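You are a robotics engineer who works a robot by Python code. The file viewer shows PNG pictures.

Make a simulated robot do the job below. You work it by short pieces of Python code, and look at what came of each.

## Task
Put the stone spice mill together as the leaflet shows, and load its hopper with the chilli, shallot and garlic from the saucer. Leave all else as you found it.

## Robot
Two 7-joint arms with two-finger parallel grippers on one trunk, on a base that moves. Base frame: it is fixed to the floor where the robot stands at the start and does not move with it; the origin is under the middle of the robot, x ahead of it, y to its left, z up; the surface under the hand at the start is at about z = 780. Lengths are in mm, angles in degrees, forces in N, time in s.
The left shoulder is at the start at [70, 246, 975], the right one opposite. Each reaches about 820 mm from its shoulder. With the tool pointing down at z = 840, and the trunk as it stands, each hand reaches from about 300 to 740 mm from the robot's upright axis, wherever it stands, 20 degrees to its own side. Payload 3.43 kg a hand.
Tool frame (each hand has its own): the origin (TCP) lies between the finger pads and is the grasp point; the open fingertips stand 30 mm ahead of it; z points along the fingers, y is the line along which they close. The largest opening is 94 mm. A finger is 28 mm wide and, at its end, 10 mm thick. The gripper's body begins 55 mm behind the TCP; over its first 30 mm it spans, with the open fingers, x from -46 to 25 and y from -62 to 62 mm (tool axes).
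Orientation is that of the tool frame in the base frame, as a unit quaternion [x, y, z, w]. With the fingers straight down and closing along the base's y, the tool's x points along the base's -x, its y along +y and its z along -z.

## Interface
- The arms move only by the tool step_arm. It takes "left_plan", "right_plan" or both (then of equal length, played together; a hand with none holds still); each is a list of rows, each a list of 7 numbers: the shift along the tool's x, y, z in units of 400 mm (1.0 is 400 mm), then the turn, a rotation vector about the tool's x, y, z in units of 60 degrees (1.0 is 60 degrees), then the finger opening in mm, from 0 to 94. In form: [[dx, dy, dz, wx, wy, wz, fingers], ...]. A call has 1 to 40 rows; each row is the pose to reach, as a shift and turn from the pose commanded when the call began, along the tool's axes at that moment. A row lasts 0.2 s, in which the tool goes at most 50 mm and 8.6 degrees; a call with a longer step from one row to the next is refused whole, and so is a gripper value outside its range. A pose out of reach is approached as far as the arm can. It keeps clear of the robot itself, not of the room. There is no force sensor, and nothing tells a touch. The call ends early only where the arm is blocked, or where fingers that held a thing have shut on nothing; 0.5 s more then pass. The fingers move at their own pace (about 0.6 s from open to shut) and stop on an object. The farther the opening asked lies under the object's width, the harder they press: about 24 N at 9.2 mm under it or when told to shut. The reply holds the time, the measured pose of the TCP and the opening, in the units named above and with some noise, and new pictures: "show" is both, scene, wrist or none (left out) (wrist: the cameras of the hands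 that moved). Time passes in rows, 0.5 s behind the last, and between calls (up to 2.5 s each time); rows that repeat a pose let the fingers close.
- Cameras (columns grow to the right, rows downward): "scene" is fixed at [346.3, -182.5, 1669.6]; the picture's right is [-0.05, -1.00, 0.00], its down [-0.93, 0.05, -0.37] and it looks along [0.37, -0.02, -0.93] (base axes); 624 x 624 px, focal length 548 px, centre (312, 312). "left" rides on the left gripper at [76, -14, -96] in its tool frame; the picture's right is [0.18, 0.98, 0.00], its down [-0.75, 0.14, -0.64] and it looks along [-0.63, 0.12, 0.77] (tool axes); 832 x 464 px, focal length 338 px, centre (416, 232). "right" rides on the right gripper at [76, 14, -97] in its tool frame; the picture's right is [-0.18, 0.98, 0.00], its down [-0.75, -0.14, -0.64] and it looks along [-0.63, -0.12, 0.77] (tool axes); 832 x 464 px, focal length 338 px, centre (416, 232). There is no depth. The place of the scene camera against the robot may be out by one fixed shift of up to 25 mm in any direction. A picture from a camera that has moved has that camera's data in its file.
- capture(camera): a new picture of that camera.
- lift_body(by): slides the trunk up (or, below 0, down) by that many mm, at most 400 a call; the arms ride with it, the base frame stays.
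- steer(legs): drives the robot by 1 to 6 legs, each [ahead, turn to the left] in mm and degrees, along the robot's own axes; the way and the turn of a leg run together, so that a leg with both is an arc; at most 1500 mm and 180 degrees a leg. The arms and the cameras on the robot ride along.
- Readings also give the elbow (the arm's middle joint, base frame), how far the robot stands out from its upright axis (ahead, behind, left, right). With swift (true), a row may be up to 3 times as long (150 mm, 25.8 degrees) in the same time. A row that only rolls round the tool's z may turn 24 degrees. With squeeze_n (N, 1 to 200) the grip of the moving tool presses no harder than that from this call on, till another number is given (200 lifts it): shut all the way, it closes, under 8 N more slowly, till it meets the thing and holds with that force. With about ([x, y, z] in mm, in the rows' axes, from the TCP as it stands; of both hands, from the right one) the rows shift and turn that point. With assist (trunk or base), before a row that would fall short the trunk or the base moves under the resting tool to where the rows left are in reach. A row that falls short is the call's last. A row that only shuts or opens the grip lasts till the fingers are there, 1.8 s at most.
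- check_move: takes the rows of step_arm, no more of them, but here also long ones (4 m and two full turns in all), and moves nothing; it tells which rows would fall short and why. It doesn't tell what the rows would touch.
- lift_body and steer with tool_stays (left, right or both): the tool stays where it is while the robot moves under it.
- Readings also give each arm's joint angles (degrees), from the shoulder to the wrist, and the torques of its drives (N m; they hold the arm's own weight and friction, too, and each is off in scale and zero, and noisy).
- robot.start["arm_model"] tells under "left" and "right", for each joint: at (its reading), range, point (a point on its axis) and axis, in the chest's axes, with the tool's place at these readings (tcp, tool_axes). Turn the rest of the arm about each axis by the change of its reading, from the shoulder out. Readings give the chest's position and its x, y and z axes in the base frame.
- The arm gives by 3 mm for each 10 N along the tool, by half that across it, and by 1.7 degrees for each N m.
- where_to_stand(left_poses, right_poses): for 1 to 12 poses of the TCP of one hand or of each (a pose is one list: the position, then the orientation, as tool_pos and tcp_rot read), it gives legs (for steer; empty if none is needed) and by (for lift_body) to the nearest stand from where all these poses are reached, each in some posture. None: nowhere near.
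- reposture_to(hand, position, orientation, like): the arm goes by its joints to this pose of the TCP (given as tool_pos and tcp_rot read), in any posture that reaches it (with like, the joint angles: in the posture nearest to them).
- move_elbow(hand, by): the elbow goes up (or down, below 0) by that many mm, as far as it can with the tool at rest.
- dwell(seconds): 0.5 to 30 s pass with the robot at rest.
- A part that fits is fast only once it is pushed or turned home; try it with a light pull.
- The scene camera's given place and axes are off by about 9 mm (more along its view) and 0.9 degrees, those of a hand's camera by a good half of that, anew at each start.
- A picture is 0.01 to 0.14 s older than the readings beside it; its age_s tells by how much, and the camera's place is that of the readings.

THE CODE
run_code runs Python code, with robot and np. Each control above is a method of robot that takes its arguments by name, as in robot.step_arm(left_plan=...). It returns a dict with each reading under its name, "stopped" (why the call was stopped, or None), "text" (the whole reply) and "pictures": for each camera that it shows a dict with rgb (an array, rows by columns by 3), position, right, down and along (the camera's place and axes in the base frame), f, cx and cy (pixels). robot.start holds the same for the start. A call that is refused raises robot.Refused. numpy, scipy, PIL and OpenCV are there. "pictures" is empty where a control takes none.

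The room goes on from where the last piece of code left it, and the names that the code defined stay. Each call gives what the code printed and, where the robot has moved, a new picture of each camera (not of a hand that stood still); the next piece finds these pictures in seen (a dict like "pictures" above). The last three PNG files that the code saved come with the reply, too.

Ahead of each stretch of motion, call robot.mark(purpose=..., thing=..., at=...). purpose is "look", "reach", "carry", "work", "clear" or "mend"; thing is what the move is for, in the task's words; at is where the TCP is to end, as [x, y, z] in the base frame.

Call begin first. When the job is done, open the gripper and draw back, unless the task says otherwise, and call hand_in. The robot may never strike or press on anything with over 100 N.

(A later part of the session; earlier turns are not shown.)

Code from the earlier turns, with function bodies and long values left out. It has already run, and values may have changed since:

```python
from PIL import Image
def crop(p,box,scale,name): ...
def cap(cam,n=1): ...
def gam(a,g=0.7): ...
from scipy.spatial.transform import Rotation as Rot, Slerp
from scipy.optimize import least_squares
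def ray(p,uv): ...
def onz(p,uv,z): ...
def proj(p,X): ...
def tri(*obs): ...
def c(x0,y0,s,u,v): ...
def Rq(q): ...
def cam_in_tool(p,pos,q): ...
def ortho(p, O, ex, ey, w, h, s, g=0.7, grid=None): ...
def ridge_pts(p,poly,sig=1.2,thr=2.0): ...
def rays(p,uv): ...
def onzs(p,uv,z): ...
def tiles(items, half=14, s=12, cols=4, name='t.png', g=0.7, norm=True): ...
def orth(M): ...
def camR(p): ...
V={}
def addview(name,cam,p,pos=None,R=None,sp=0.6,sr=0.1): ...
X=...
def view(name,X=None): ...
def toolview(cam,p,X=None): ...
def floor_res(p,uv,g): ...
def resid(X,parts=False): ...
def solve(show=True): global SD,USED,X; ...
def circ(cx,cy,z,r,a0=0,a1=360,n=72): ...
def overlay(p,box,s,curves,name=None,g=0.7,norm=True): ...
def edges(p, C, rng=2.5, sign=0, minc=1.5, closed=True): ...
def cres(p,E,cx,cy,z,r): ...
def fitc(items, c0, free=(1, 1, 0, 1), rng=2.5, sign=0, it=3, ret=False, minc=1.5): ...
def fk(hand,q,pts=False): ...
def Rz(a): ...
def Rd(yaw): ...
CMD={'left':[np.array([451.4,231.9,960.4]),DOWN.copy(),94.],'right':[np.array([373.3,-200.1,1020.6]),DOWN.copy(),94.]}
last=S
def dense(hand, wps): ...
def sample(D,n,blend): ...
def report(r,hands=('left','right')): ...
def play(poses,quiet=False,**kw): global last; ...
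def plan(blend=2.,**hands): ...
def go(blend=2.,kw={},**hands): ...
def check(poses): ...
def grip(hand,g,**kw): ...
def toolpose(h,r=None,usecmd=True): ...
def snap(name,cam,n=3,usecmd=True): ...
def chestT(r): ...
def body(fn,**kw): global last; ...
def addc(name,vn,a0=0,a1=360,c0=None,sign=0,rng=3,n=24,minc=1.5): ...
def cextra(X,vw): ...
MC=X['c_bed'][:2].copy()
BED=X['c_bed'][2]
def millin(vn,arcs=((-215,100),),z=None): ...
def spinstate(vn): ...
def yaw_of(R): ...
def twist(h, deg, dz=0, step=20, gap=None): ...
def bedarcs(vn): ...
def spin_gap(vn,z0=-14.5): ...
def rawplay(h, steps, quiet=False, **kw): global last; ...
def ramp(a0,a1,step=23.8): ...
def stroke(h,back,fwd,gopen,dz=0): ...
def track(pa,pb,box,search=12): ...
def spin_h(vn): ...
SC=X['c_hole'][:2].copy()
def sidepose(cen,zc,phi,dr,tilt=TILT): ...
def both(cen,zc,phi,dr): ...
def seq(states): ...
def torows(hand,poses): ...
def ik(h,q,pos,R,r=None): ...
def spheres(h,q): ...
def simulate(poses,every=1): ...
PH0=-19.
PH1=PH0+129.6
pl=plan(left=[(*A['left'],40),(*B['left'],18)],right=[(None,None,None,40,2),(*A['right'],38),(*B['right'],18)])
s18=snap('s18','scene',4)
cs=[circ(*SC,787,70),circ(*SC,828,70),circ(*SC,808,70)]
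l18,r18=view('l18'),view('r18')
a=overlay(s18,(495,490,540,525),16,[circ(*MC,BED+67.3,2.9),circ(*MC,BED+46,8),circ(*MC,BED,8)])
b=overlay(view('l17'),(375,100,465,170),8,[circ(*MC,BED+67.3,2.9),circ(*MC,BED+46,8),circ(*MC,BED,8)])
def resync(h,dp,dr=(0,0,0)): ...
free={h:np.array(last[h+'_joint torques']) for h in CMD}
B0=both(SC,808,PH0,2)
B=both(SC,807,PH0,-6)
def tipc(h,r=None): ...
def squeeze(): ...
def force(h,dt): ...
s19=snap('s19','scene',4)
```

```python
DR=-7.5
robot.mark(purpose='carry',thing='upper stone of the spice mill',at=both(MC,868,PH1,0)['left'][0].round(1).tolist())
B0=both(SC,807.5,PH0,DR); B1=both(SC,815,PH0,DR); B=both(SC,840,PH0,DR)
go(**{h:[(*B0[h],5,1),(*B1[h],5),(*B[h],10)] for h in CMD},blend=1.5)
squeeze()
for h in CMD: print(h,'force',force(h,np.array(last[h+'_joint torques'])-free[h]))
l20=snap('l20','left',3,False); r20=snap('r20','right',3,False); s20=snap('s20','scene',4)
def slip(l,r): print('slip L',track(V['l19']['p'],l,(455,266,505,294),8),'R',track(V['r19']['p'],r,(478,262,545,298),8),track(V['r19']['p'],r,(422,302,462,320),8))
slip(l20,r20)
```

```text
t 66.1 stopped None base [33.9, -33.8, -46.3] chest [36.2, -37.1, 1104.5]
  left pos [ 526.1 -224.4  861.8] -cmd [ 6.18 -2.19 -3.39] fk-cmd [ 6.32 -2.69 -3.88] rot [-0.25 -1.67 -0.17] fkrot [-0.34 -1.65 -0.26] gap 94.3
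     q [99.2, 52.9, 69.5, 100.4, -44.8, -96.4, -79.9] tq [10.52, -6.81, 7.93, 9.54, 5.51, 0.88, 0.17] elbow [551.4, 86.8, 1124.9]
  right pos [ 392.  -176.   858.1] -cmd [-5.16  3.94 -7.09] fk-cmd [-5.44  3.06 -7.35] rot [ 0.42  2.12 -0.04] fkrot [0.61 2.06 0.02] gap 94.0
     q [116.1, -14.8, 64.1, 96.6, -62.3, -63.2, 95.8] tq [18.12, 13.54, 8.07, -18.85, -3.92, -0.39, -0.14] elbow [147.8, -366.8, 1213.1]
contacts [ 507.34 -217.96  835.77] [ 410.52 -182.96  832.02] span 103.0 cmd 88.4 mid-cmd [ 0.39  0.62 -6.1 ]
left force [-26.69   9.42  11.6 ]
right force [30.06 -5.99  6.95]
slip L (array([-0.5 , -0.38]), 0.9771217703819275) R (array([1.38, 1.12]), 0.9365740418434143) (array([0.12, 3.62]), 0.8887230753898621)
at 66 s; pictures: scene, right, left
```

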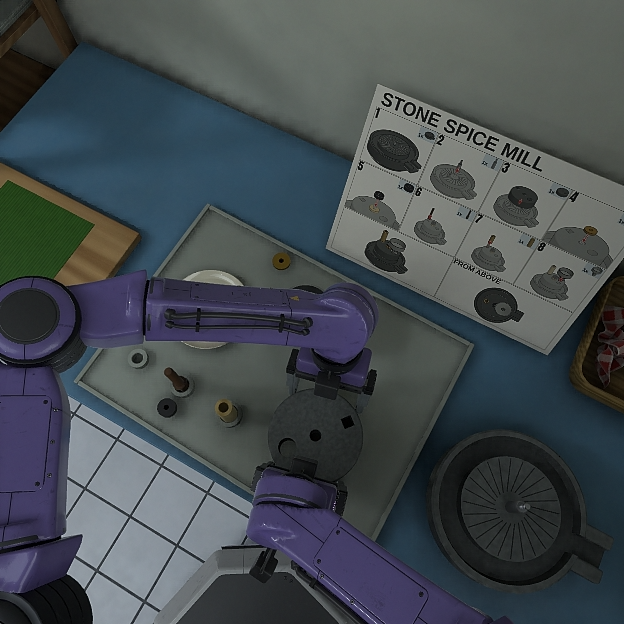

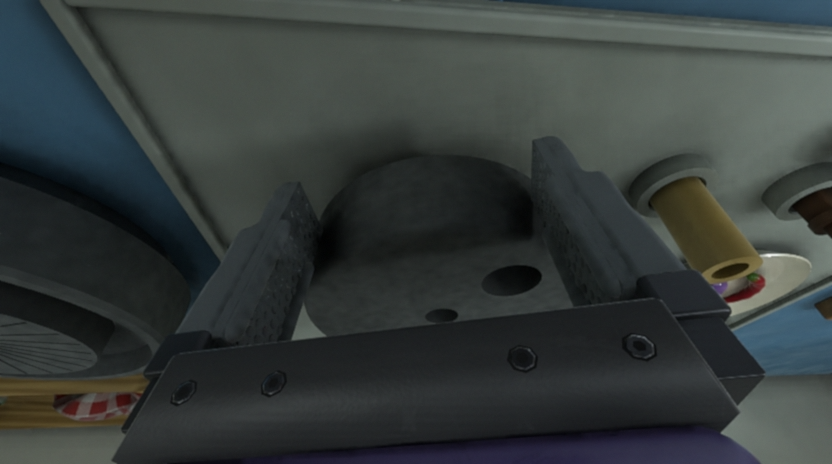

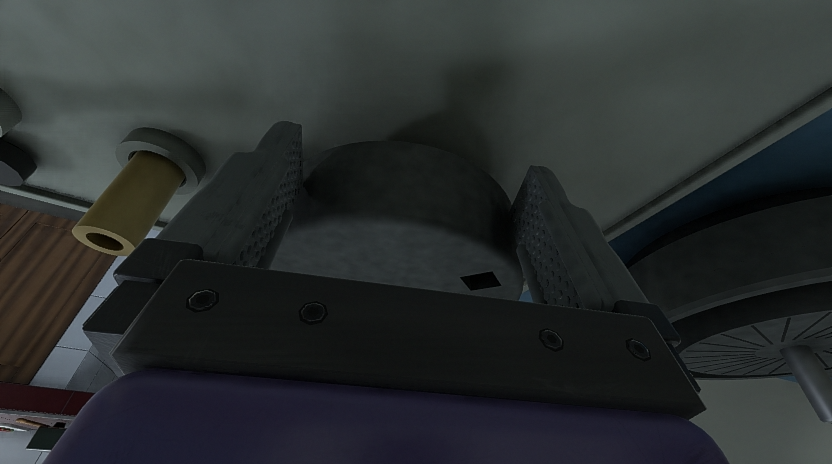

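```python
def both2(cen,zc,phi,dr,dz=0.,roll=0.):
    # dz: left higher than right by dz ; roll: about the axis from right to left
    b=both(cen,zc,phi,dr); ax=np.array([np.cos(np.radians(phi)),np.sin(np.radians(phi)),0]); Q=Rot.from_rotvec(ax*np.radians(roll)).as_matrix(); c0=np.r_[cen[:2],zc]
    return {h:(c0+Q@(b[h][0]-c0)+[0,0,s*dz/2],Q@b[h][1],94.) for h,s in(('left',1),('right',-1))}
def seq2(states):
    b=[both2(*s) for s in states]; return {h:[x[h] for x in b] for h in('left','right')}
def ease(n,a=3):
    v=np.minimum(np.minimum((np.arange(n)+.7)/a,(n-np.arange(n)-.3)/a),1); return np.cumsum(v)/v.sum()
def carry_state(s):
    u=min(s/0.45,1); return (SC+(MC-SC)*s,840+120*(1-(1-u)**1.6),PH0+129.6*s,DR,-3*min(s/0.15,1)*(1-s))
pl=seq2([carry_state(0.4*s) for s in ease(13)]); check(pl); simulate(pl,6)
play(pl); squeeze()
l21=snap('l21','left',2,False); r21=snap('r21','right',2,False); slip(l21,r21)
pl=seq2([carry_state(0.4+0.6*s) for s in ease(18)]); check(pl); simulate(pl,4)
```

```text
every row is in reach
1 clear 77 (np.int64(3), np.int64(3)) err 0.1 [100.  53.  70. 101. -42. -97. -78.] [117. -13.  65.  98. -64. -63.  95.]
7 clear 77 (np.int64(3), np.int64(3)) err 0.0 [111.  53.  69. 105. -36. -95. -49.] [116.  12.  72. 108. -59. -70.  55.]
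13 clear 77 (np.int64(3), np.int64(3)) err 0.0 [118.  50.  67. 109. -37. -88. -23.] [111.  25.  79. 105. -49. -81.  20.]
t 69.3 stopped None base [33.9, -33.8, -46.3] chest [36.0, -37.6, 1104.7]
  left pos [ 473.4 -269.5  974.2] -cmd [ 7.09  3.19 -6.53] fk-cmd [ 6.88  2.01 -7.48] rot [ 1.47 -1.27  0.2 ] fkrot [ 1.48 -1.23  0.15] gap 94.4
     q [118.3, 49.9, 65.8, 108.2, -37.3, -88.6, -22.9] tq [13.86, -12.42, 13.93, 2.87, 4.73, 3.73, 0.02] elbow [539.5, 86.2, 1192.6]
  right pos [ 352.3 -347.7  976.4] -cmd [-4.92 -4.6  -6.13] fk-cmd [-4.44 -4.96 -6.93] rot [-1.    1.64  0.39] fkrot [-1.02  1.58  0.38] gap 94.0
     q [110.9, 24.9, 77.6, 104.4, -48.1, -82.0, 19.7] tq [16.16, -3.32, 14.68, -6.28, 0.23, 5.9, 0.05] elbow [10.8, -511.6, 1197.7]
contacts [ 456.47 -280.73  947.88] [ 369.17 -336.98  950.13] span 103.9 cmd 88.4 mid-cmd [ 1.05 -0.96 -7.43]
slip L (array([ 0.38, -1.5 ]), 0.9392503499984741) R (array([-0.62, -0.38]), 0.9800132513046265) (array([-0.38, -1.  ]), 0.9885780811309814)
every row is in reach
1 clear 78 (np.int64(3), np.int64(3)) err 0.2 [119.  50.  67. 109. -37. -87. -22.] [111.  25.  79. 104. -48. -81.  18.]
5 clear 77 (np.int64(3), np.int64(3)) err 0.0 [122.  46.  64. 112. -42. -79.  -1.] [105.  29.  83.  97. -42. -90.  -6.]
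9 clear 77 (np.int64(3), np.int64(3)) err 0.0 [127.  36.  61. 113. -46. -71.  25.] [ 101.   28.   86.   85.  -36. -102.  -30.]
13 clear 77 (np.int64(3), np.int64(3)) err 0.0 [131.  22.  59. 109. -47. -65.  50.] [  98.   24.   89.   71.  -30. -116.  -52.]
17 clear 77 (np.int64(3), np.int64(3)) err 0.2 [134.   7.  58. 101. -42. -64.  70.] [  96.   18.   91.   58.  -27. -127.  -69.]
18 clear 77 (np.int64(3), np.int64(3)) err 0.0 [134.   6.  57. 100. -42. -64.  71.] [  96.   18.   91.   57.  -27. -128.  -70.]
at 69 s; pictures: scene, right, left
```

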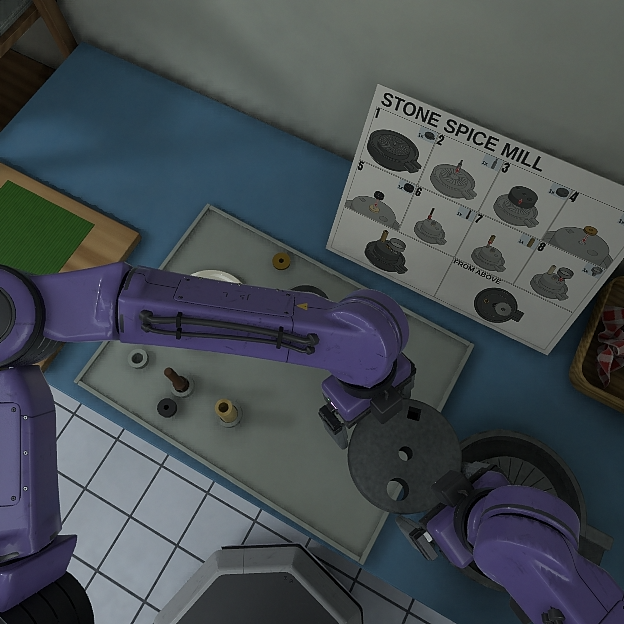

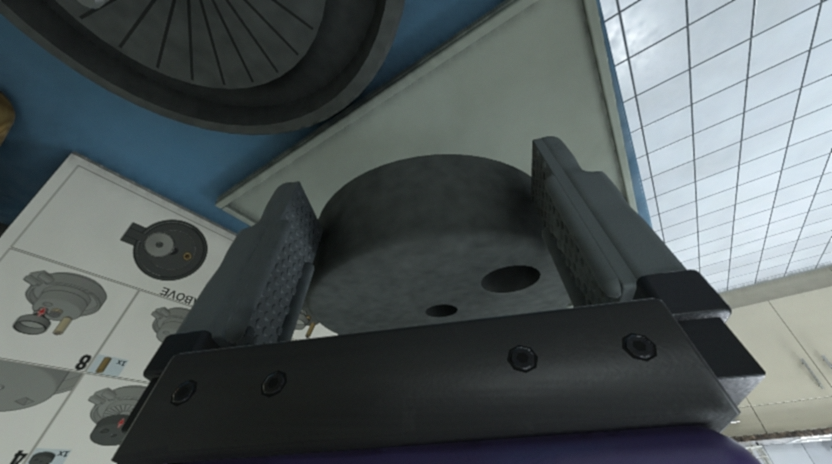

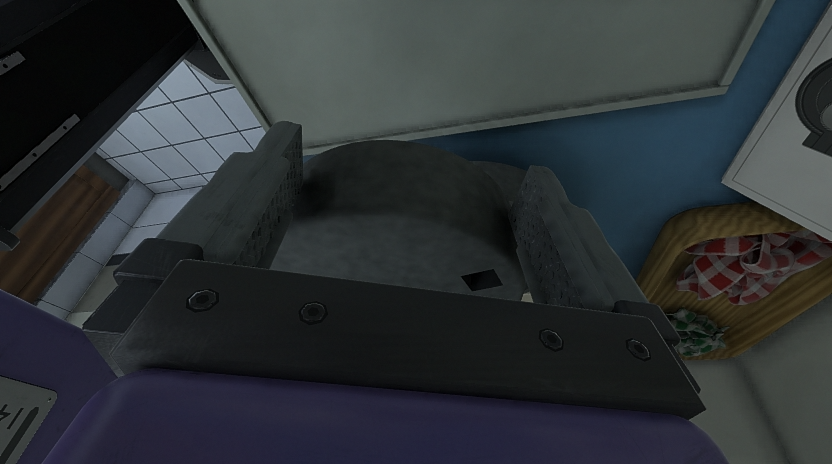

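```python
play(pl); squeeze()
l22=snap('l22','left',3,False); r22=snap('r22','right',3,False); s22=snap('s22','scene',6); slip(l22,r22)
zt=(tipc('left')[2]+tipc('right')[2])/2+23.3
overlay(s22,(440,420,624,600),6,[circ(*MC,zt,8.4),circ(*MC,zt-3.4,70.2)],'c.png');
```

```text
t 73.4 stopped None base [33.9, -33.8, -46.3] chest [35.0, -37.4, 1105.0]
  left pos [ 315.7 -403.5  977.9] -cmd [-3.07  3.85 -7.29] fk-cmd [-3.16  5.09 -8.15] rot [ 1.87  0.95 -0.38] fkrot [ 2.03  0.92 -0.38] gap 94.3
     q [133.2, 6.3, 57.3, 99.7, -40.4, -64.9, 70.1] tq [16.98, 12.03, 6.24, -22.32, -3.46, 1.1, 0.09] elbow [419.7, -76.9, 1295.7]
  right pos [ 364.4 -537.4  981.2] -cmd [-0.05 -8.51 -3.99] fk-cmd [ 0.43 -8.06 -3.96] rot [-1.32 -0.37 -0.24] fkrot [-1.38 -0.24 -0.24] gap 94.0
     q [95.7, 17.7, 91.2, 56.4, -29.7, -127.4, -70.9] tq [18.11, -7.31, 8.49, 6.61, 3.97, 1.39, -0.04] elbow [55.9, -503.1, 1134.0]
contacts [ 322.4  -421.46  951.52] [ 357.56 -518.34  955.53] span 103.1 cmd 88.4 mid-cmd [-1.63 -1.78 -6.48]
slip L (array([ 1., -3.]), 0.8683992624282837) R (array([-1.88, -2.  ]), 0.9470497965812683) (array([-0.75, -4.12]), 0.9624239802360535)
at 73 s; pictures: scene, right, left, c.png
```

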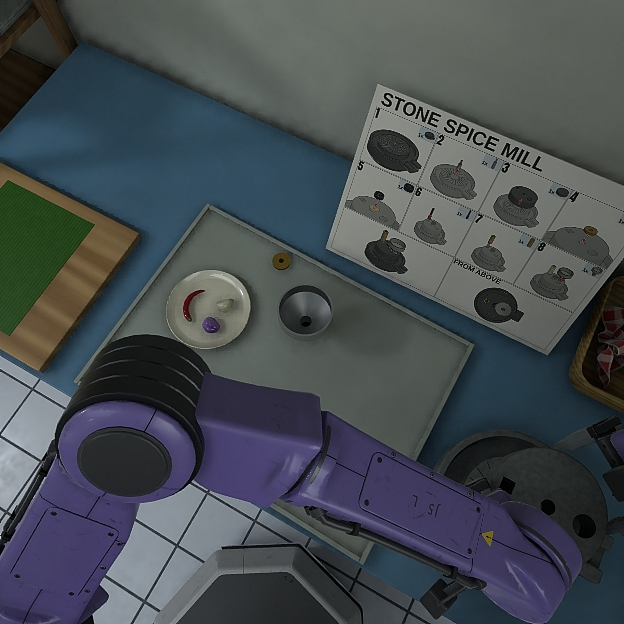

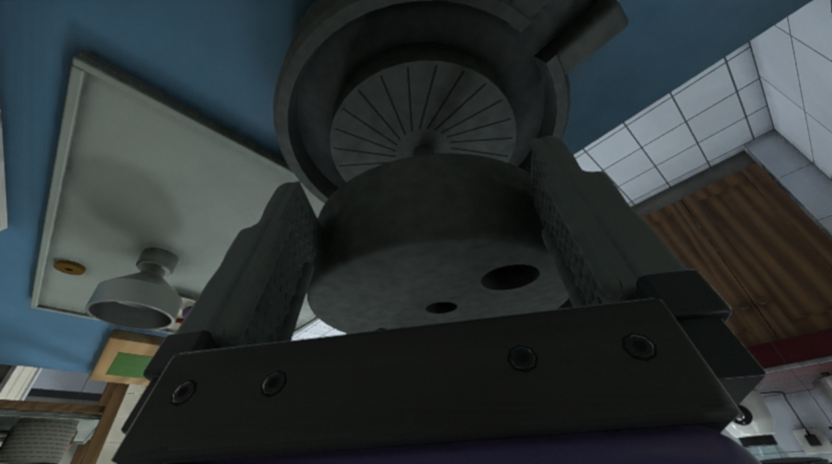

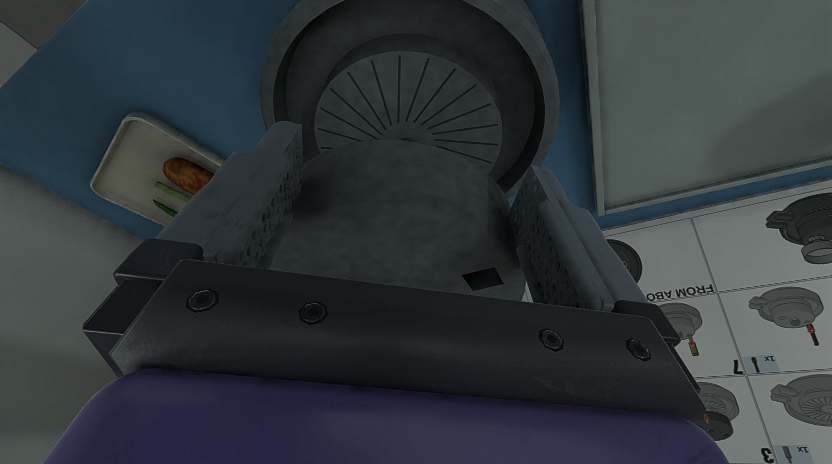

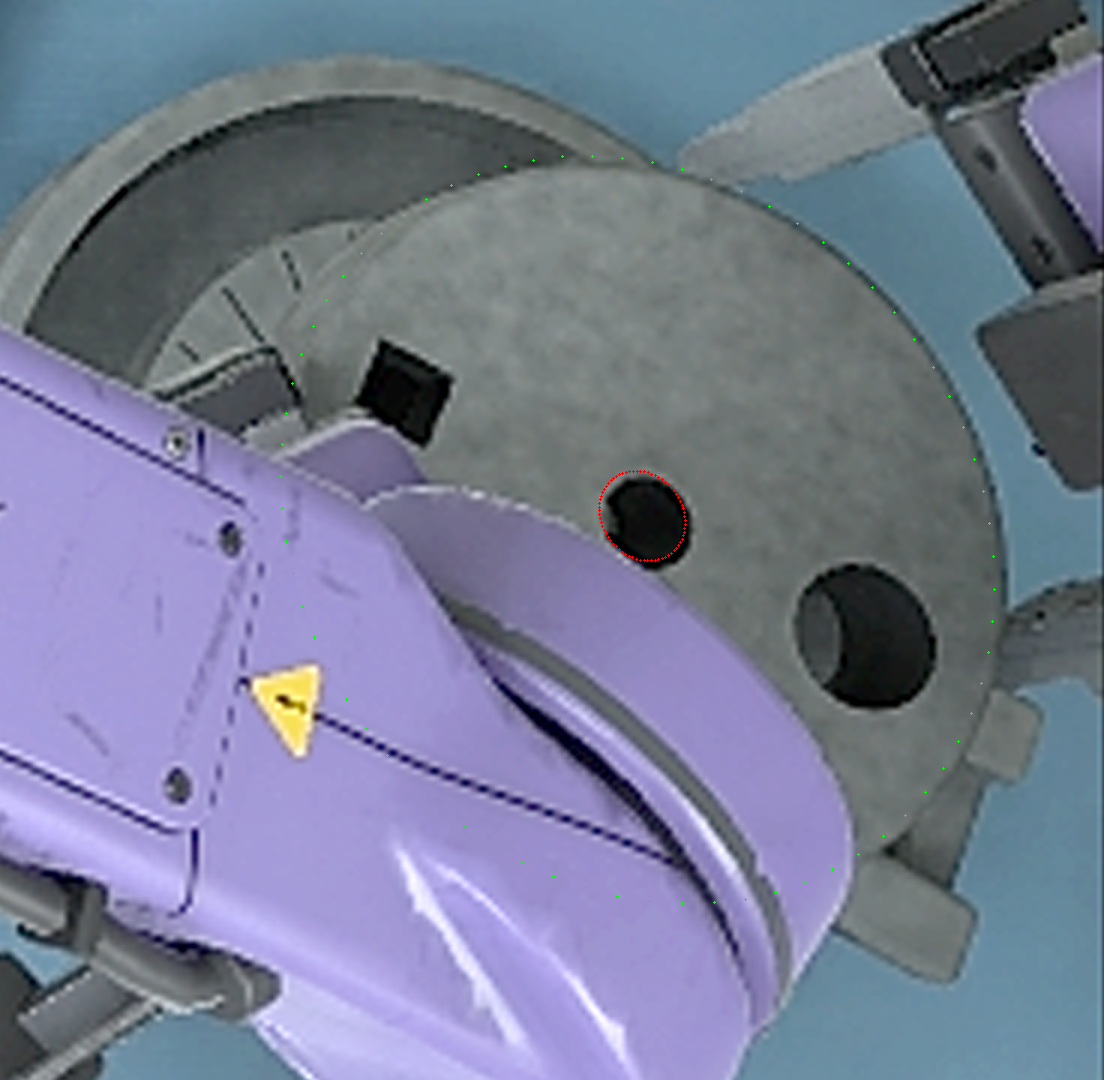

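```python
def seg(a,b,n=20,trim=0.15): return np.array(a)+(np.array(b)-np.array(a))*np.linspace(trim,1-trim,n)[:,None]
def curve_res(p,C,E):
    uv=proj(p,C); t=np.gradient(uv,axis=0); t/=np.linalg.norm(t,axis=1)[:,None]
    i=np.linalg.norm(E[:,None]-uv[None],axis=2).argmin(1); d=E-uv[i]; return d[:,0]*t[i,1]-d[:,1]*t[i,0]
def moved(p,e):
    Q=Rot.from_rotvec(np.radians(e[3:])).as_matrix(); d=dict(p); c0=p['tpos']
    d.update(position=c0+e[:3]+Q@(p['position']-c0),right=Q@p['right'],down=Q@p['down'],along=Q@p['along'],tpos=c0+e[:3],tR=Q@p['tR']); return d
def localize(p,curves,sp=1.2,sr=0.1,rng=4):
    e=np.zeros(6)
    for k in range(3):
        Es=[edges(moved(p,e),C,rng if k==0 else 1.8,sg,0.7) for C,sg in curves]
        f=lambda e:np.concatenate([e/([sp]*3+[sr]*3)*0.5]+[curve_res(moved(p,e),C,E)*0.7 for (C,sg),E in zip(curves,Es) if len(E)])
        s=least_squares(f,e,loss='soft_l1',f_scale=0.4); e=s.x
    print('localize',e,'med %.2f'%np.median(abs(s.fun[6:])/.7),[len(E) for E in Es]); return moved(p,e)
# square hole in the stone's frame (x toward the feed hole)
ST0=np.array([458.55,-201.1,831.3]); A0=108.1
def square(cx,cy,w,ang,z=0): return np.array([[cx,cy,z]])+np.array([[1,1,0],[-1,1,0],[-1,-1,0],[1,-1,0]])@Rz(ang).T*w/2
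def sqsegs(K): return [seg(K[i],K[(i+1)%4]) for i in range(4)]
x=np.array([-52,0,15,0.])
for k in range(3):
    W=lambda x:sqsegs(square(*x)@Rz(A0).T+ST0); its=[(view(v),i) for v in('r0','s18','r3') for i in range(4)]
    Es=[edges(p,W(x)[i],1.8,0,closed=False) for p,i in its]
    x=least_squares(lambda x:np.concatenate([curve_res(p,W(x)[i],E) for (p,i),E in zip(its,Es) if len(E)]),x,loss='soft_l1',f_scale=.3).x
print('square',x); SQ=x.copy()
def stonefit(sv,lv,rv,e0,name='c.png'):
    L=-127;Rr=53 # directions of the hands in the stone's frame
    F=[(sv,circ(0,0,0,8.4,n=40),1),(sv,circ(44.1,0,0,12.95,n=50),1),(sv,circ(0,0,-3.4,70.2,5,120,50),0),(rv,circ(0,0,0,8.3,n=40),1),(rv,circ(44.1,0,0,12.9,n=50),1),
       (rv,circ(0,0,-43.3,70,Rr-45,Rr+25,30),0),(lv,circ(0,0,-43.3,70,L-25,L+45,30),0)]+[(v,C,0) for v in(sv,lv) for C in sqsegs(square(*SQ))]
    e=np.array(e0,float); T=lambda e,C:C@(Rot.from_rotvec(np.radians([e[3],e[4],0])).as_matrix()@Rz(e[5])).T+e[:3]
    for k in range(4):
        Es=[edges(p,T(e,C),(3.5,2.5,1.5,1.5)[k],sg,0.6) for p,C,sg in F]
        s=least_squares(lambda e:np.concatenate([curve_res(p,T(e,C),E) for (p,C,sg),E in zip(F,Es) if len(E)]),e,loss='soft_l1',f_scale=.3); e=s.x
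    print('stone',e,[round(float(np.median(abs(curve_res(p,T(e,C),E)))),2) if len(E) else None for (p,C,sg),E in zip(F,Es)])
    print('bore bottom - spindle',T(e,np.array([[0,0,-45.]]))[0]-[*MC,BED],'top - spindle',e[:2]-MC)
    Image.fromarray(np.hstack([overlay(v,b,s_,[T(e,C) for p,C,_ in F if p is v]) for v,b,s_ in((sv,(480,440,624,600),4),(lv,(290,120,540,320),3.2),(rv,(300,140,560,340),3.2))])).save(name)
    return e
def millcurves(phi,far=70): return [(circ(*MC,BED,X['c_bed'][3],phi-110,phi+110,60),-1),(circ(*MC,*X['c_rim'][2:],phi+20,phi+115,30),1),(circ(*MC,*X['c_rim'][2:],phi-30,phi+20,20),1)]
lL=localize(l22,millcurves(PH1)); rL=localize(r22,millcurves(PH1+180))
e22=stonefit(s22,lL,rL,[340,-469,976,-2,-0.8,-122.5])
```

```text
square [-50.87   0.11  15.08  -0.33]
localize [-0.21  1.17 -1.06  0.01 -0.01 -0.  ] med 0.20 [59, 24, 8]
localize [ 1.07 -2.44 -0.29 -0.01 -0.03 -0.  ] med 0.10 [58, 29, 15]
stone [ 340.23 -469.18  975.93   -2.77   -0.36 -122.62] [0.2, 0.31, 0.2, 0.39, 0.2, 0.6, 0.31, 0.2, 0.4, 0.2, 0.2, 0.49, 1.11, 0.51, 0.44]
bore bottom - spindle [-1.09 -3.23 83.62] top - spindle [-1.38 -1.05]
at 73 s; pictures: none, as the robot has not moved
```

```python
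def stone_move(a,b,n,lead=1.0):
    out=[]
    for s in ease(n,2):
        u=min(s/lead,1); out.append((a[0]+(b[0]-a[0])*u,a[1]+(b[1]-a[1])*s,a[2]+(b[2]-a[2])*s,a[3]+(b[3]-a[3])*s,a[4]+(b[4]-a[4])*u,a[5]+(b[5]-a[5])*u))
    return seq2(out)
stA=(MC.copy(),960,PH1,DR,0,0); stB=(MC+[1.25,2.2],928,PH1,DR,4.2,-0.6)
play(stone_move(stA,stB,7,0.4)); squeeze()
l23=snap('l23','left',4,False); r23=snap('r23','right',4,False); s23=snap('s23','scene',6); slip(l23,r23)
def millcurves(phi,w=85): return [(circ(*MC,BED,X['c_bed'][3],phi-w,phi+w,60),-1),(circ(*MC,*X['c_rim'][2:],phi+20,phi+100,30),1),(circ(*MC,*X['c_rim'][2:],phi-30,phi+20,20),1)]
lL=localize(l23,millcurves(PH1)); rL=localize(r23,millcurves(PH1+180))
e23=stonefit(s23,lL,rL,[*MC,944,0,0,-122.5],'d.png')
```

```text
t 75.1 stopped None base [33.9, -33.8, -46.3] chest [34.9, -37.3, 1105.5]
  left pos [ 316.2 -400.9  949.2] -cmd [-3.57  4.35 -6.09] fk-cmd [-3.79  4.74 -7.37] rot [ 1.97  0.77 -0.2 ] fkrot [ 1.93  0.86 -0.17] gap 94.3
     q [130.9, 5.0, 55.5, 100.8, -45.1, -61.5, 72.0] tq [16.64, 11.28, 6.81, -21.38, -3.64, 1.22, -0.05] elbow [421.5, -86.9, 1284.2]
  right pos [ 366.1 -535.3  946.3] -cmd [ 0.65 -8.52 -4.79] fk-cmd [ 0.62 -8.98 -3.9 ] rot [-1.45 -0.16 -0.04] fkrot [-1.59 -0.25 -0.17] gap 94.0
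     q [92.3, 18.5, 91.0, 58.1, -35.0, -121.9, -74.3] tq [17.76, -8.34, 8.65, 7.81, 4.17, 1.6, -0.07] elbow [50.0, -506.2, 1116.1]
contacts [ 323.21 -419.16  922.62] [ 359.16 -516.7   921.02] span 104.0 cmd 88.5 mid-cmd [-1.67 -2.01 -6.18]
slip L (array([ 0.38, -3.5 ]), 0.909938633441925) R (array([-0.62, -1.  ]), 0.9660690426826477) (array([-0.25, -0.38]), 0.9840286374092102)
localize [ 0.23  0.19 -1.18 -0.    0.02  0.  ] med 0.19 [60, 28, 20]
localize [ 1.11 -2.23 -0.41 -0.02 -0.06 -0.  ] med 0.11 [60, 27, 20]
stone [ 341.96 -469.04  944.28    0.05   -0.16 -122.16] [0.1, 0.21, 0.2, 0.2, 0.31, 0.5, 0.36, 0.21, 0.25, 0.29, 0.3, 0.39, 0.81, 0.26, 0.49]
bore bottom - spindle [ 0.47 -0.87 51.91] top - spindle [ 0.35 -0.91]
at 75 s; pictures: scene, right, left
```

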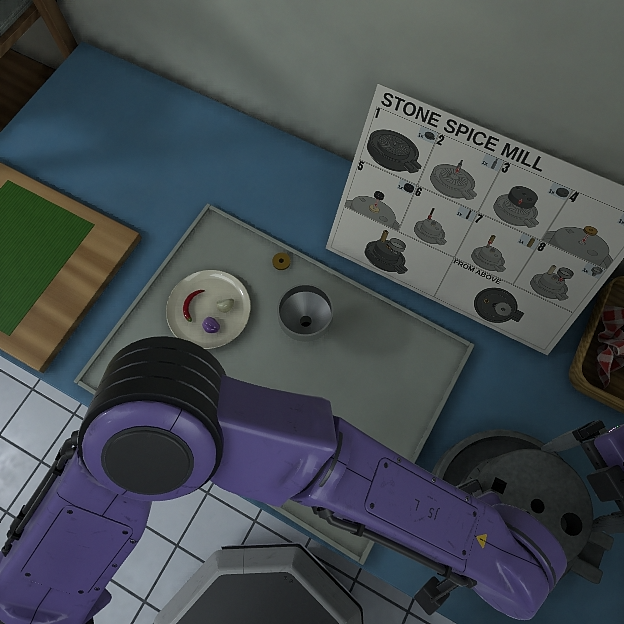

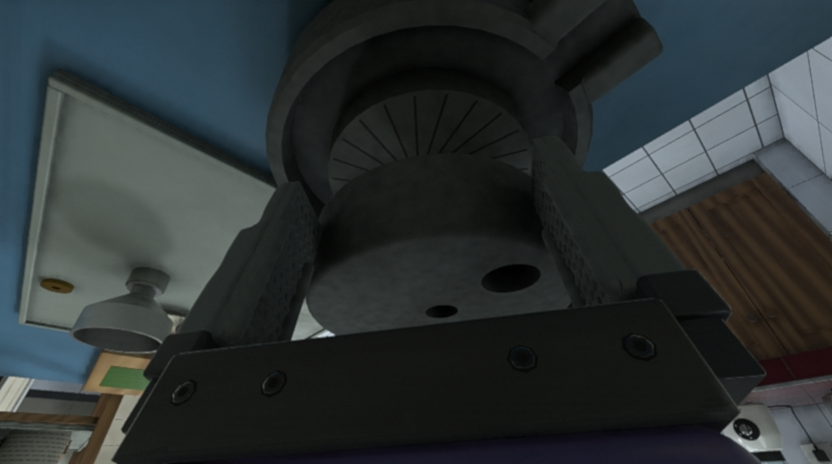

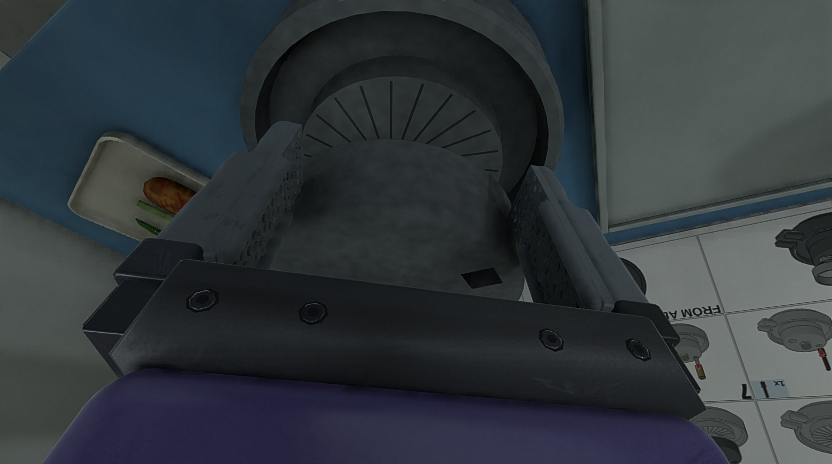

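```python
stC=(stB[0]+[-0.4,0.85],912,PH1,DR,4.2,-0.6)
play(stone_move(stB,stC,5,0.25)); squeeze()
l24=snap('l24','left',2,False); r24=snap('r24','right',2,False); s24=snap('s24','scene',4); slip(l24,r24)
overlay(s24,(480,460,600,560),8,[circ(*MC,928.3,8.4),circ(*MC,BED+67.3,2.9)],'c.png');
```

```text
t 76.5 stopped None base [33.9, -33.8, -46.3] chest [35.0, -37.3, 1105.5]
  left pos [ 316.9 -400.   932.7] -cmd [-2.47  4.4  -6.59] fk-cmd [-2.84  5.26 -7.63] rot [ 1.87  0.82 -0.27] fkrot [ 1.84  0.93 -0.18] gap 94.3
     q [130.0, 4.2, 54.0, 101.4, -47.2, -58.8, 72.3] tq [16.35, 11.1, 6.36, -22.01, -3.54, 1.11, 0.06] elbow [422.1, -89.9, 1278.1]
  right pos [ 366.2 -535.5  931.1] -cmd [ 1.15 -9.57 -3.99] fk-cmd [ 0.98 -7.7  -4.19] rot [-1.46 -0.15 -0.13] fkrot [-1.54 -0.2  -0.04] gap 94.0
     q [90.9, 18.7, 90.5, 58.8, -36.9, -119.6, -75.6] tq [17.44, -8.45, 8.65, 8.35, 4.22, 1.42, -0.06] elbow [50.1, -505.6, 1113.2]
contacts [ 323.79 -418.08  906.27] [ 359.17 -515.73  905.28] span 103.9 cmd 88.5 mid-cmd [-0.98 -1.83 -6.23]
slip L (array([ 0.38, -3.5 ]), 0.905868649482727) R (array([-0.5, -1. ]), 0.966637134552002) (array([-0.25, -0.25]), 0.9831123948097229)
at 77 s; pictures: scene, right, left, c.png
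```

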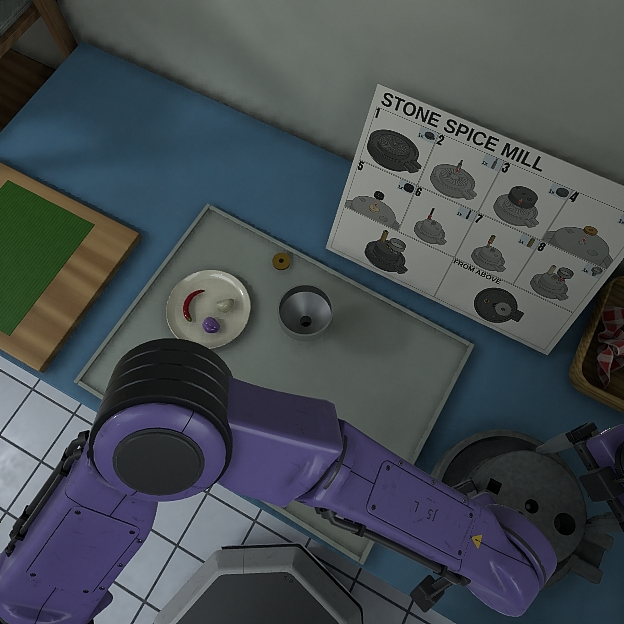

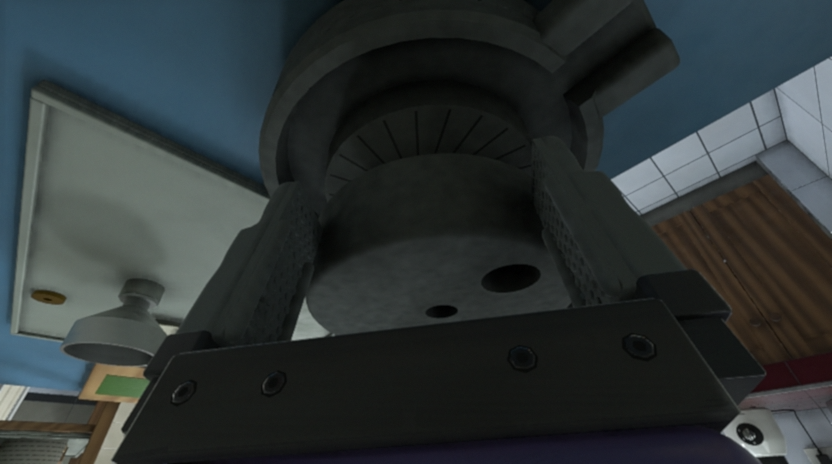

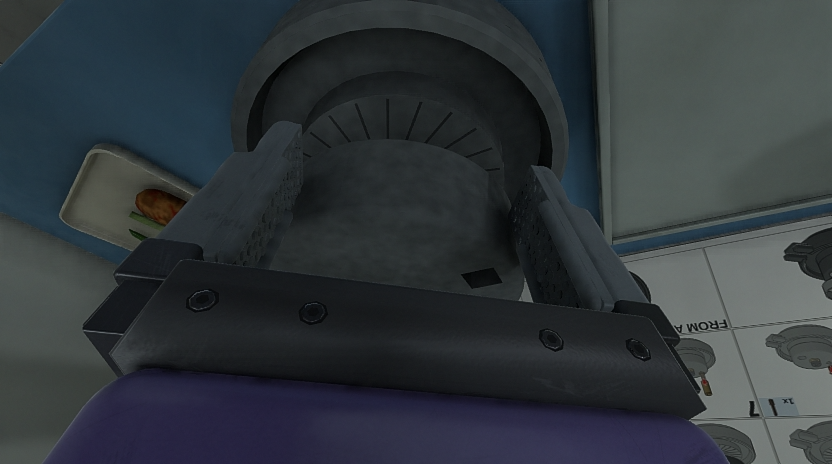

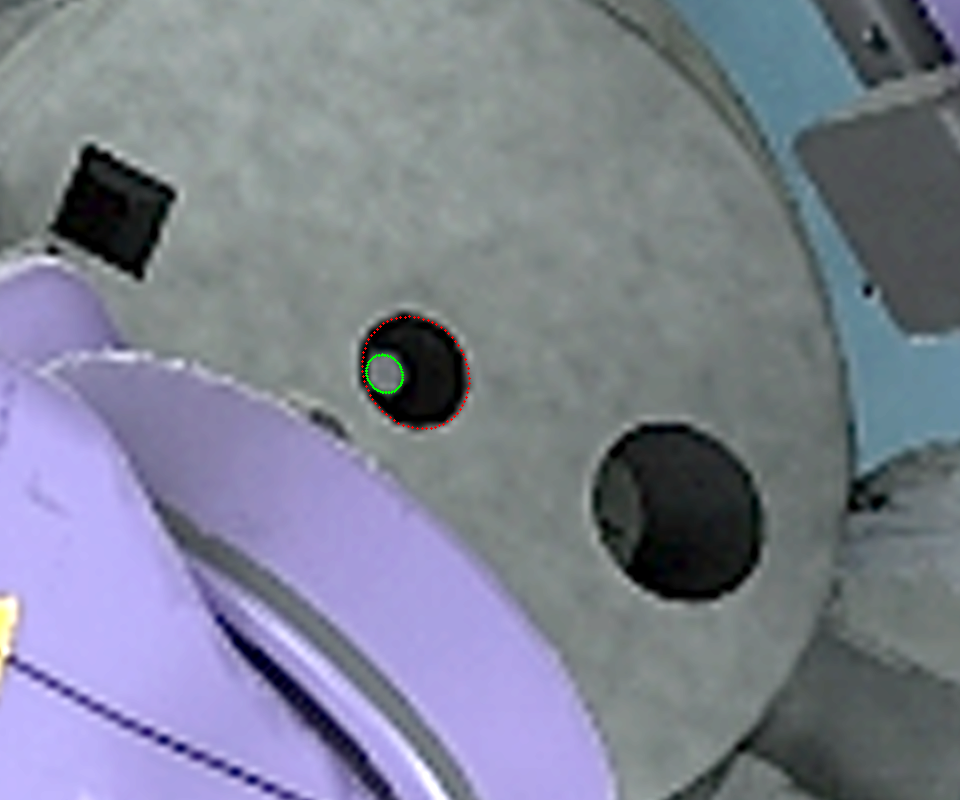

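```python
cen=stC[0]+[-0.4,-0.3]
zs=[909,903,896,889,883,878.5,875,872,869.5,867.5]
pl=seq2([(cen+np.array([-0.5,-0.5])*np.clip((876-z)/8,0,1),z,PH1,DR,4.2-2.7*np.clip((876-z)/7,0,1),-0.6) for z in zs])
play(pl); squeeze()
l25=snap('l25','left',3,False); r25=snap('r25','right',3,False); s25=snap('s25','scene',4); slip(l25,r25)
print(fitc([(s25,0,360)],[*(MC+44.1*np.array([np.cos(np.radians(-122.2)),np.sin(np.radians(-122.2))])),892.4,12.95],(1,0,1,0),sign=1))
overlay(s25,(480,460,600,560),8,[circ(*MC,892.4,8.4),circ(*MC,BED+67.3,2.9),circ(*MC,889,70.2)],'c.png');
```

```text
t 78.9 stopped None base [33.9, -33.9, -46.3] chest [33.9, -34.8, 1105.7]
  left pos [ 316.4 -401.1  895.2] -cmd [-2.07  4.1   1.76] fk-cmd [-3.09  6.24  2.65] rot [ 0.59  0.59 -0.28] fkrot [ 0.7   0.56 -0.27] gap 94.3
     q [127.2, 1.6, 50.9, 101.6, -53.5, -52.8, 74.3] tq [10.69, 4.09, 3.33, -14.81, -2.28, 1.37, 0.03] elbow [415.9, -102.8, 1262.3]
  right pos [ 365.  -534.3  896.2] -cmd [ 0.85 -7.57  4.26] fk-cmd [ 0.6  -7.42  3.98] rot [-1.79 -0.2  -0.22] fkrot [-1.8  -0.22 -0.14] gap 94.0
     q [86.7, 18.6, 91.3, 58.2, -42.2, -116.0, -78.5] tq [9.75, -9.84, 4.86, 10.55, 4.7, 0.83, -0.07] elbow [49.7, -505.8, 1088.7]
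contacts [ 323.09 -419.09  870.16] [ 357.98 -515.51  870.24] span 102.5 cmd 88.4 mid-cmd [-1.02 -1.43  2.7 ]
slip L (array([ 0.12, -3.75]), 0.8986773490905762) R (array([-0.62, -1.  ]), 0.959464967250824) (array([-8., -8.]), 0.2361135333776474)
(array([ 317.64, -505.44,  890.88,   12.95]), 0.21, [60])
at 79 s; pictures: scene, right, left, c.png
```

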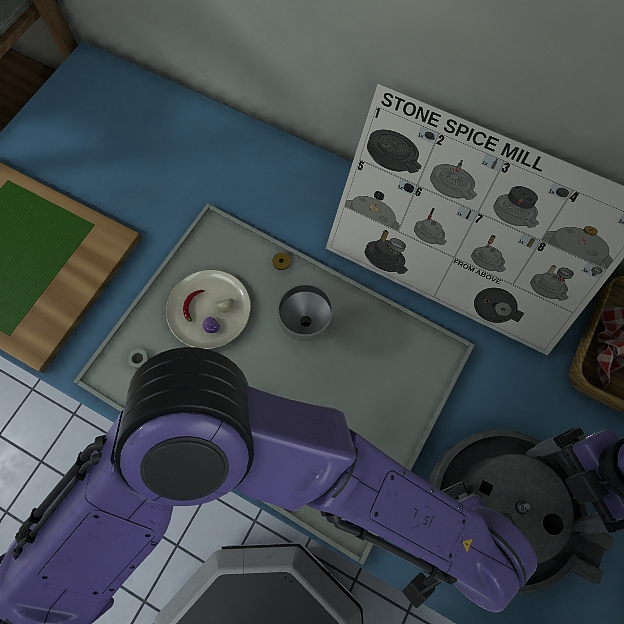

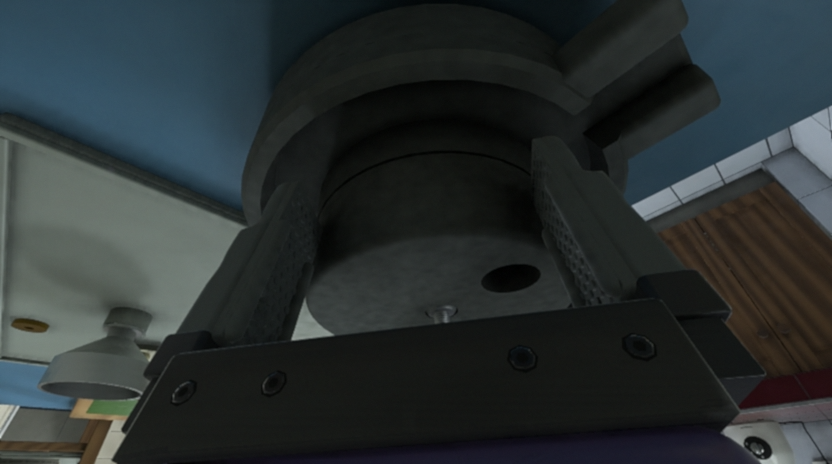

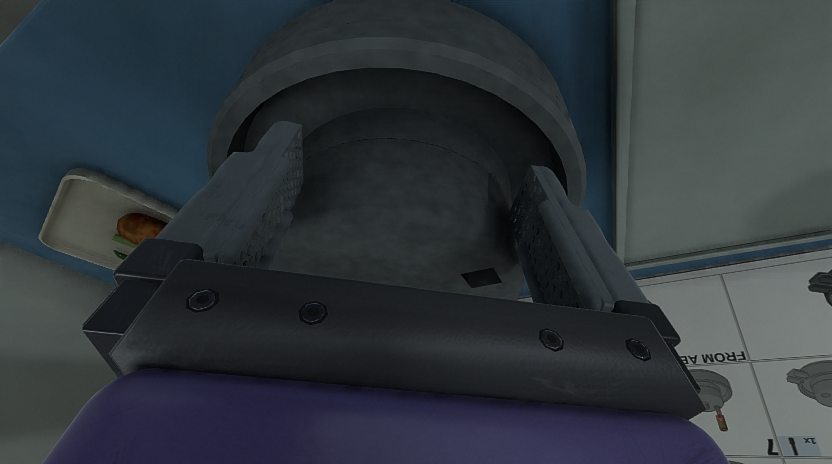

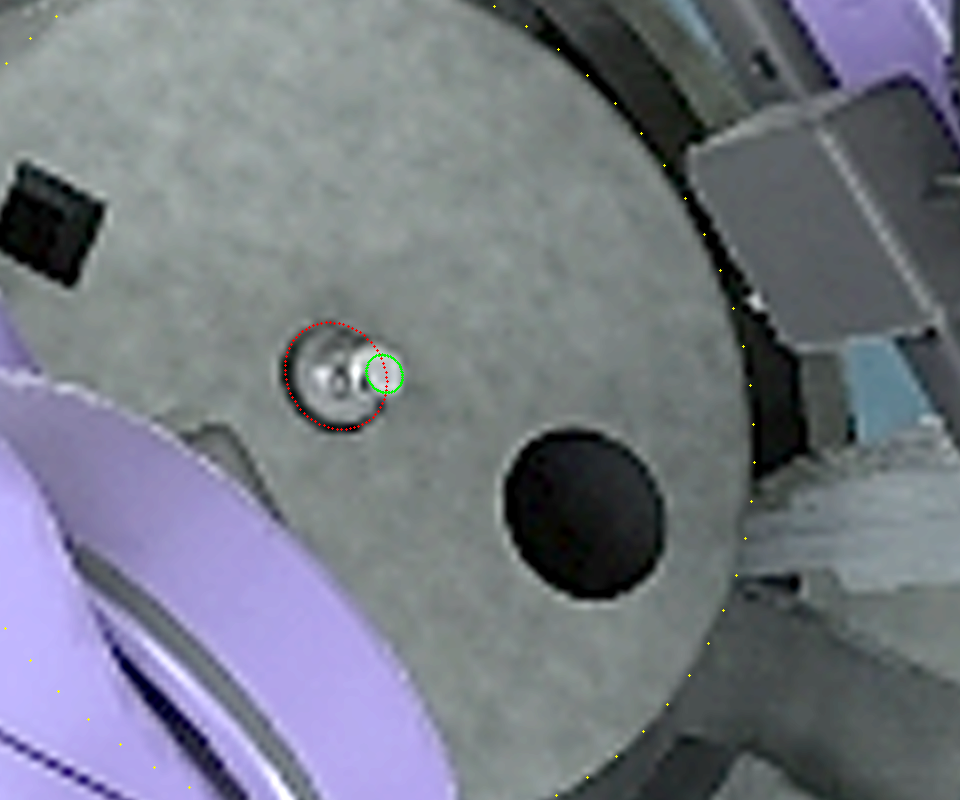

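```python
robot.mark(purpose='clear',thing='upper stone of the spice mill',at=both(MC,915,PH1,28)['left'][0].round(1).tolist())
A=both(cen,870,PH1,4); B=both(cen,876,PH1,14); Cc=both(cen,915,PH1,28)
go(**{h:[(*A[h],6),(*B[h],14),(*Cc[h],30)] for h in CMD},blend=1.5)
for h in CMD: print(h,toolpose(h,None,False)[0]-CMD[h][0])
l26=snap('l26','left',3); r26=snap('r26','right',3)
Rp=sidepose(MC,900,215,0,20)[1]; Pp=np.r_[MC+195*np.array([np.cos(np.radians(215)),np.sin(np.radians(215))]),962]
WC=X['c_wash'].copy(); YT=-32.3
pl=plan(left=[([420,-330,950],Rd(-58),80,42),([742,-173,935],Rd(YT),52,45),([WC[0],WC[1],850],None,None,35)],right=[([300,-640,965],sidepose(MC,900,255,0,18)[1],None,35),(Pp,Rp,None,35)],blend=2.5)
check(pl); simulate(pl,3)
```

```text
t 80.6 stopped None base [33.9, -33.8, -46.3] chest [33.9, -36.6, 1104.7]
  left pos [ 305.3 -372.6  940.1] -cmd [-1.43 -1.23 -0.09] fk-cmd [-2.02 -0.2  -0.85] rot [ 0.16 -0.09 -0.3 ] fkrot [ 0.14  0.04 -0.24] gap 94.3
     q [134.8, 6.7, 53.9, 109.8, -50.4, -55.1, 76.5] tq [10.62, 6.36, 5.15, -7.58, 0.04, -0.06, -0.03] elbow [417.7, -70.8, 1296.9]
  right pos [ 377.7 -559.2  939.1] -cmd [ 0.31  0.17 -1.09] fk-cmd [ 0.44  0.17 -1.71] rot [ 0.08 -0.21 -0.16] fkrot [ 0.08 -0.1  -0.11] gap 94.0
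     q [91.2, 11.6, 91.2, 42.6, -33.9, -125.2, -80.8] tq [18.7, -0.36, 5.09, 0.0, 0.23, -0.12, -0.04] elbow [80.0, -484.8, 1110.6]
left [-1.72 -0.71 -0.47]
right [ 0.37  0.17 -1.4 ]
every row is in reach
1 clear 126 (np.int64(3), np.int64(1)) err 0.0 [135.   8.  53. 110. -49. -56.  76.] [  91.   12.   91.   43.  -33. -125.  -80.]
4 clear 176 (np.int64(3), np.int64(3)) err 0.0 [132.  20.  48. 103. -34. -72.  67.] [  93.   21.   90.   49.  -31. -122.  -70.]
7 clear 317 (np.int64(3), np.int64(3)) err 0.0 [133.  34.  39.  99. -34. -77.  62.] [  94.   30.   89.   54.  -30. -119.  -60.]
10 clear 383 (np.int64(0), np.int64(0)) err 0.0 [131.  43.  34.  87. -34. -82.  54.] [  96.   46.   88.   75.  -34. -108.  -44.]
13 clear 383 (np.int64(0), np.int64(0)) err 0.1 [121.  45.  34.  68. -32. -83.  44.] [ 98.  61.  86.  95. -40. -98. -28.]
16 clear 383 (np.int64(0), np.int64(0)) err 0.1 [111.  43.  35.  59. -32. -78.  37.] [ 99.  69.  85. 105. -43. -94. -18.]
at 81 s; pictures: scene, right, left
```

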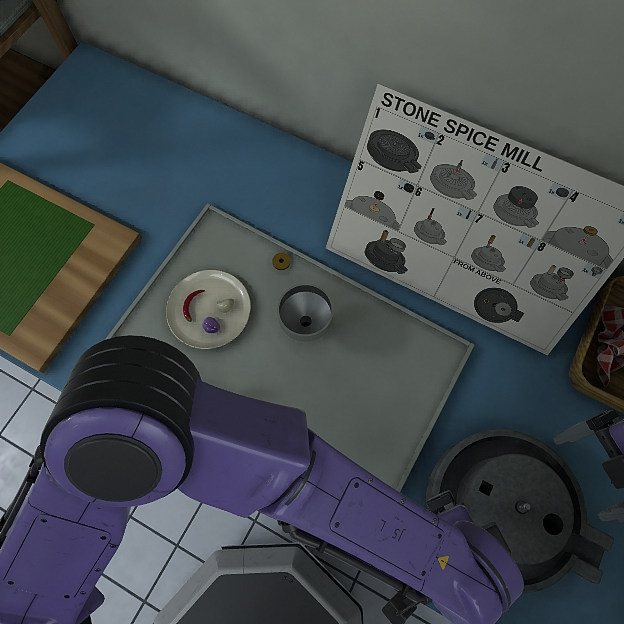

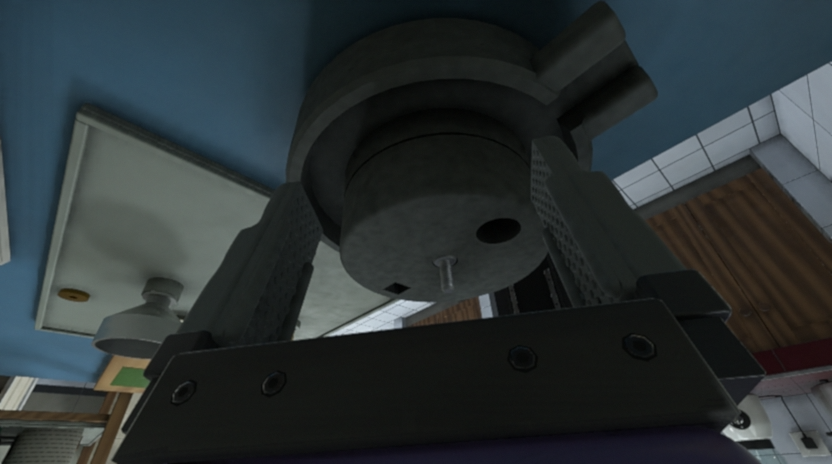

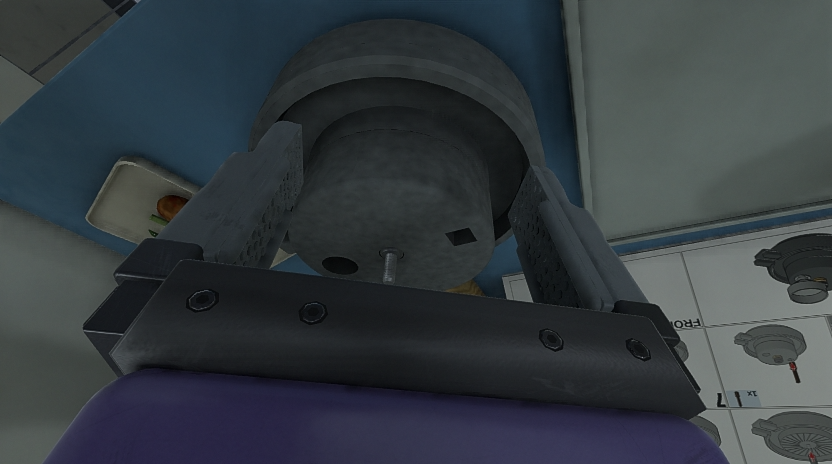

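```python
resync('left',[-1.4,-0.5,-0.2],[0.08,0,-0.25]); resync('right',[0.4,0,-0.8],[0.05,-0.1,-0.12])
robot.mark(purpose='reach',thing='brass washer of the spice mill',at=[774.9,-161,817.5])
go(left=[([420,-330,950],Rd(-58),80,42),([742,-173,935],Rd(YT),52,45),([WC[0],WC[1],850],None,None,35)],right=[([300,-640,965],sidepose(MC,900,255,0,18)[1],None,35),(Pp,Rp,None,35)],blend=2.5)
l27=snap('l27','left',4); r27=snap('r27','right',6); s27=snap('s27','scene',6)
print('hole',fitc([(l27,0,360)],WC,sign=1,rng=5))
print('outer',fitc([(view('l1'),-110,30),(view('l3'),-110,30),(view('l2'),-110,30)],[*WC[:3],15],(1,1,0,1),rng=3))
Image.fromarray(np.hstack([overlay(l27,(330,80,510,220),4,[circ(*WC),circ(*WC[:3],15),circ(*WC[:2],787,15)]),overlay(r27,(350,190,530,330),4,[circ(*MC,BED+67.3,2.9),circ(*MC,BED,70),circ(*MC,892,8.4)])])).save('c.png')
```

```text
t 84.5 stopped None base [33.9, -33.8, -46.3] chest [33.9, -36.5, 1104.5]
  left pos [ 773.8 -162.   847.5] -cmd [-1.17 -0.9  -2.5 ] fk-cmd [-0.99 -0.3  -2.64] rot [-0.22  0.06  0.36] fkrot [-0.16  0.1   0.37] gap 52.0
     q [110.7, 43.0, 34.3, 59.4, -31.1, -77.1, 36.8] tq [14.35, -4.42, 4.72, -6.51, -0.02, -0.02, 0.11] elbow [546.5, 53.4, 1159.5]
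  right pos [ 179.3 -579.2  963.5] -cmd [-2.57  0.77  1.5 ] fk-cmd [-0.6   0.88  0.22] rot [-0.08  0.04  0.21] fkrot [0.   0.07 0.3 ] gap 94.0
     q [98.6, 68.8, 85.8, 105.5, -43.3, -94.4, -17.9] tq [11.82, -0.89, 7.81, -0.81, 0.26, 0.13, -0.04] elbow [-195.9, -527.1, 1123.8]
hole (array([ 775.28, -160.87,  792.65,    4.47]), 0.07, [60])
outer (array([ 775.43, -161.34,  792.65,   15.59]), 0.11, [58, 60, 39])
at 84 s; pictures: scene, right, left, c.png
```

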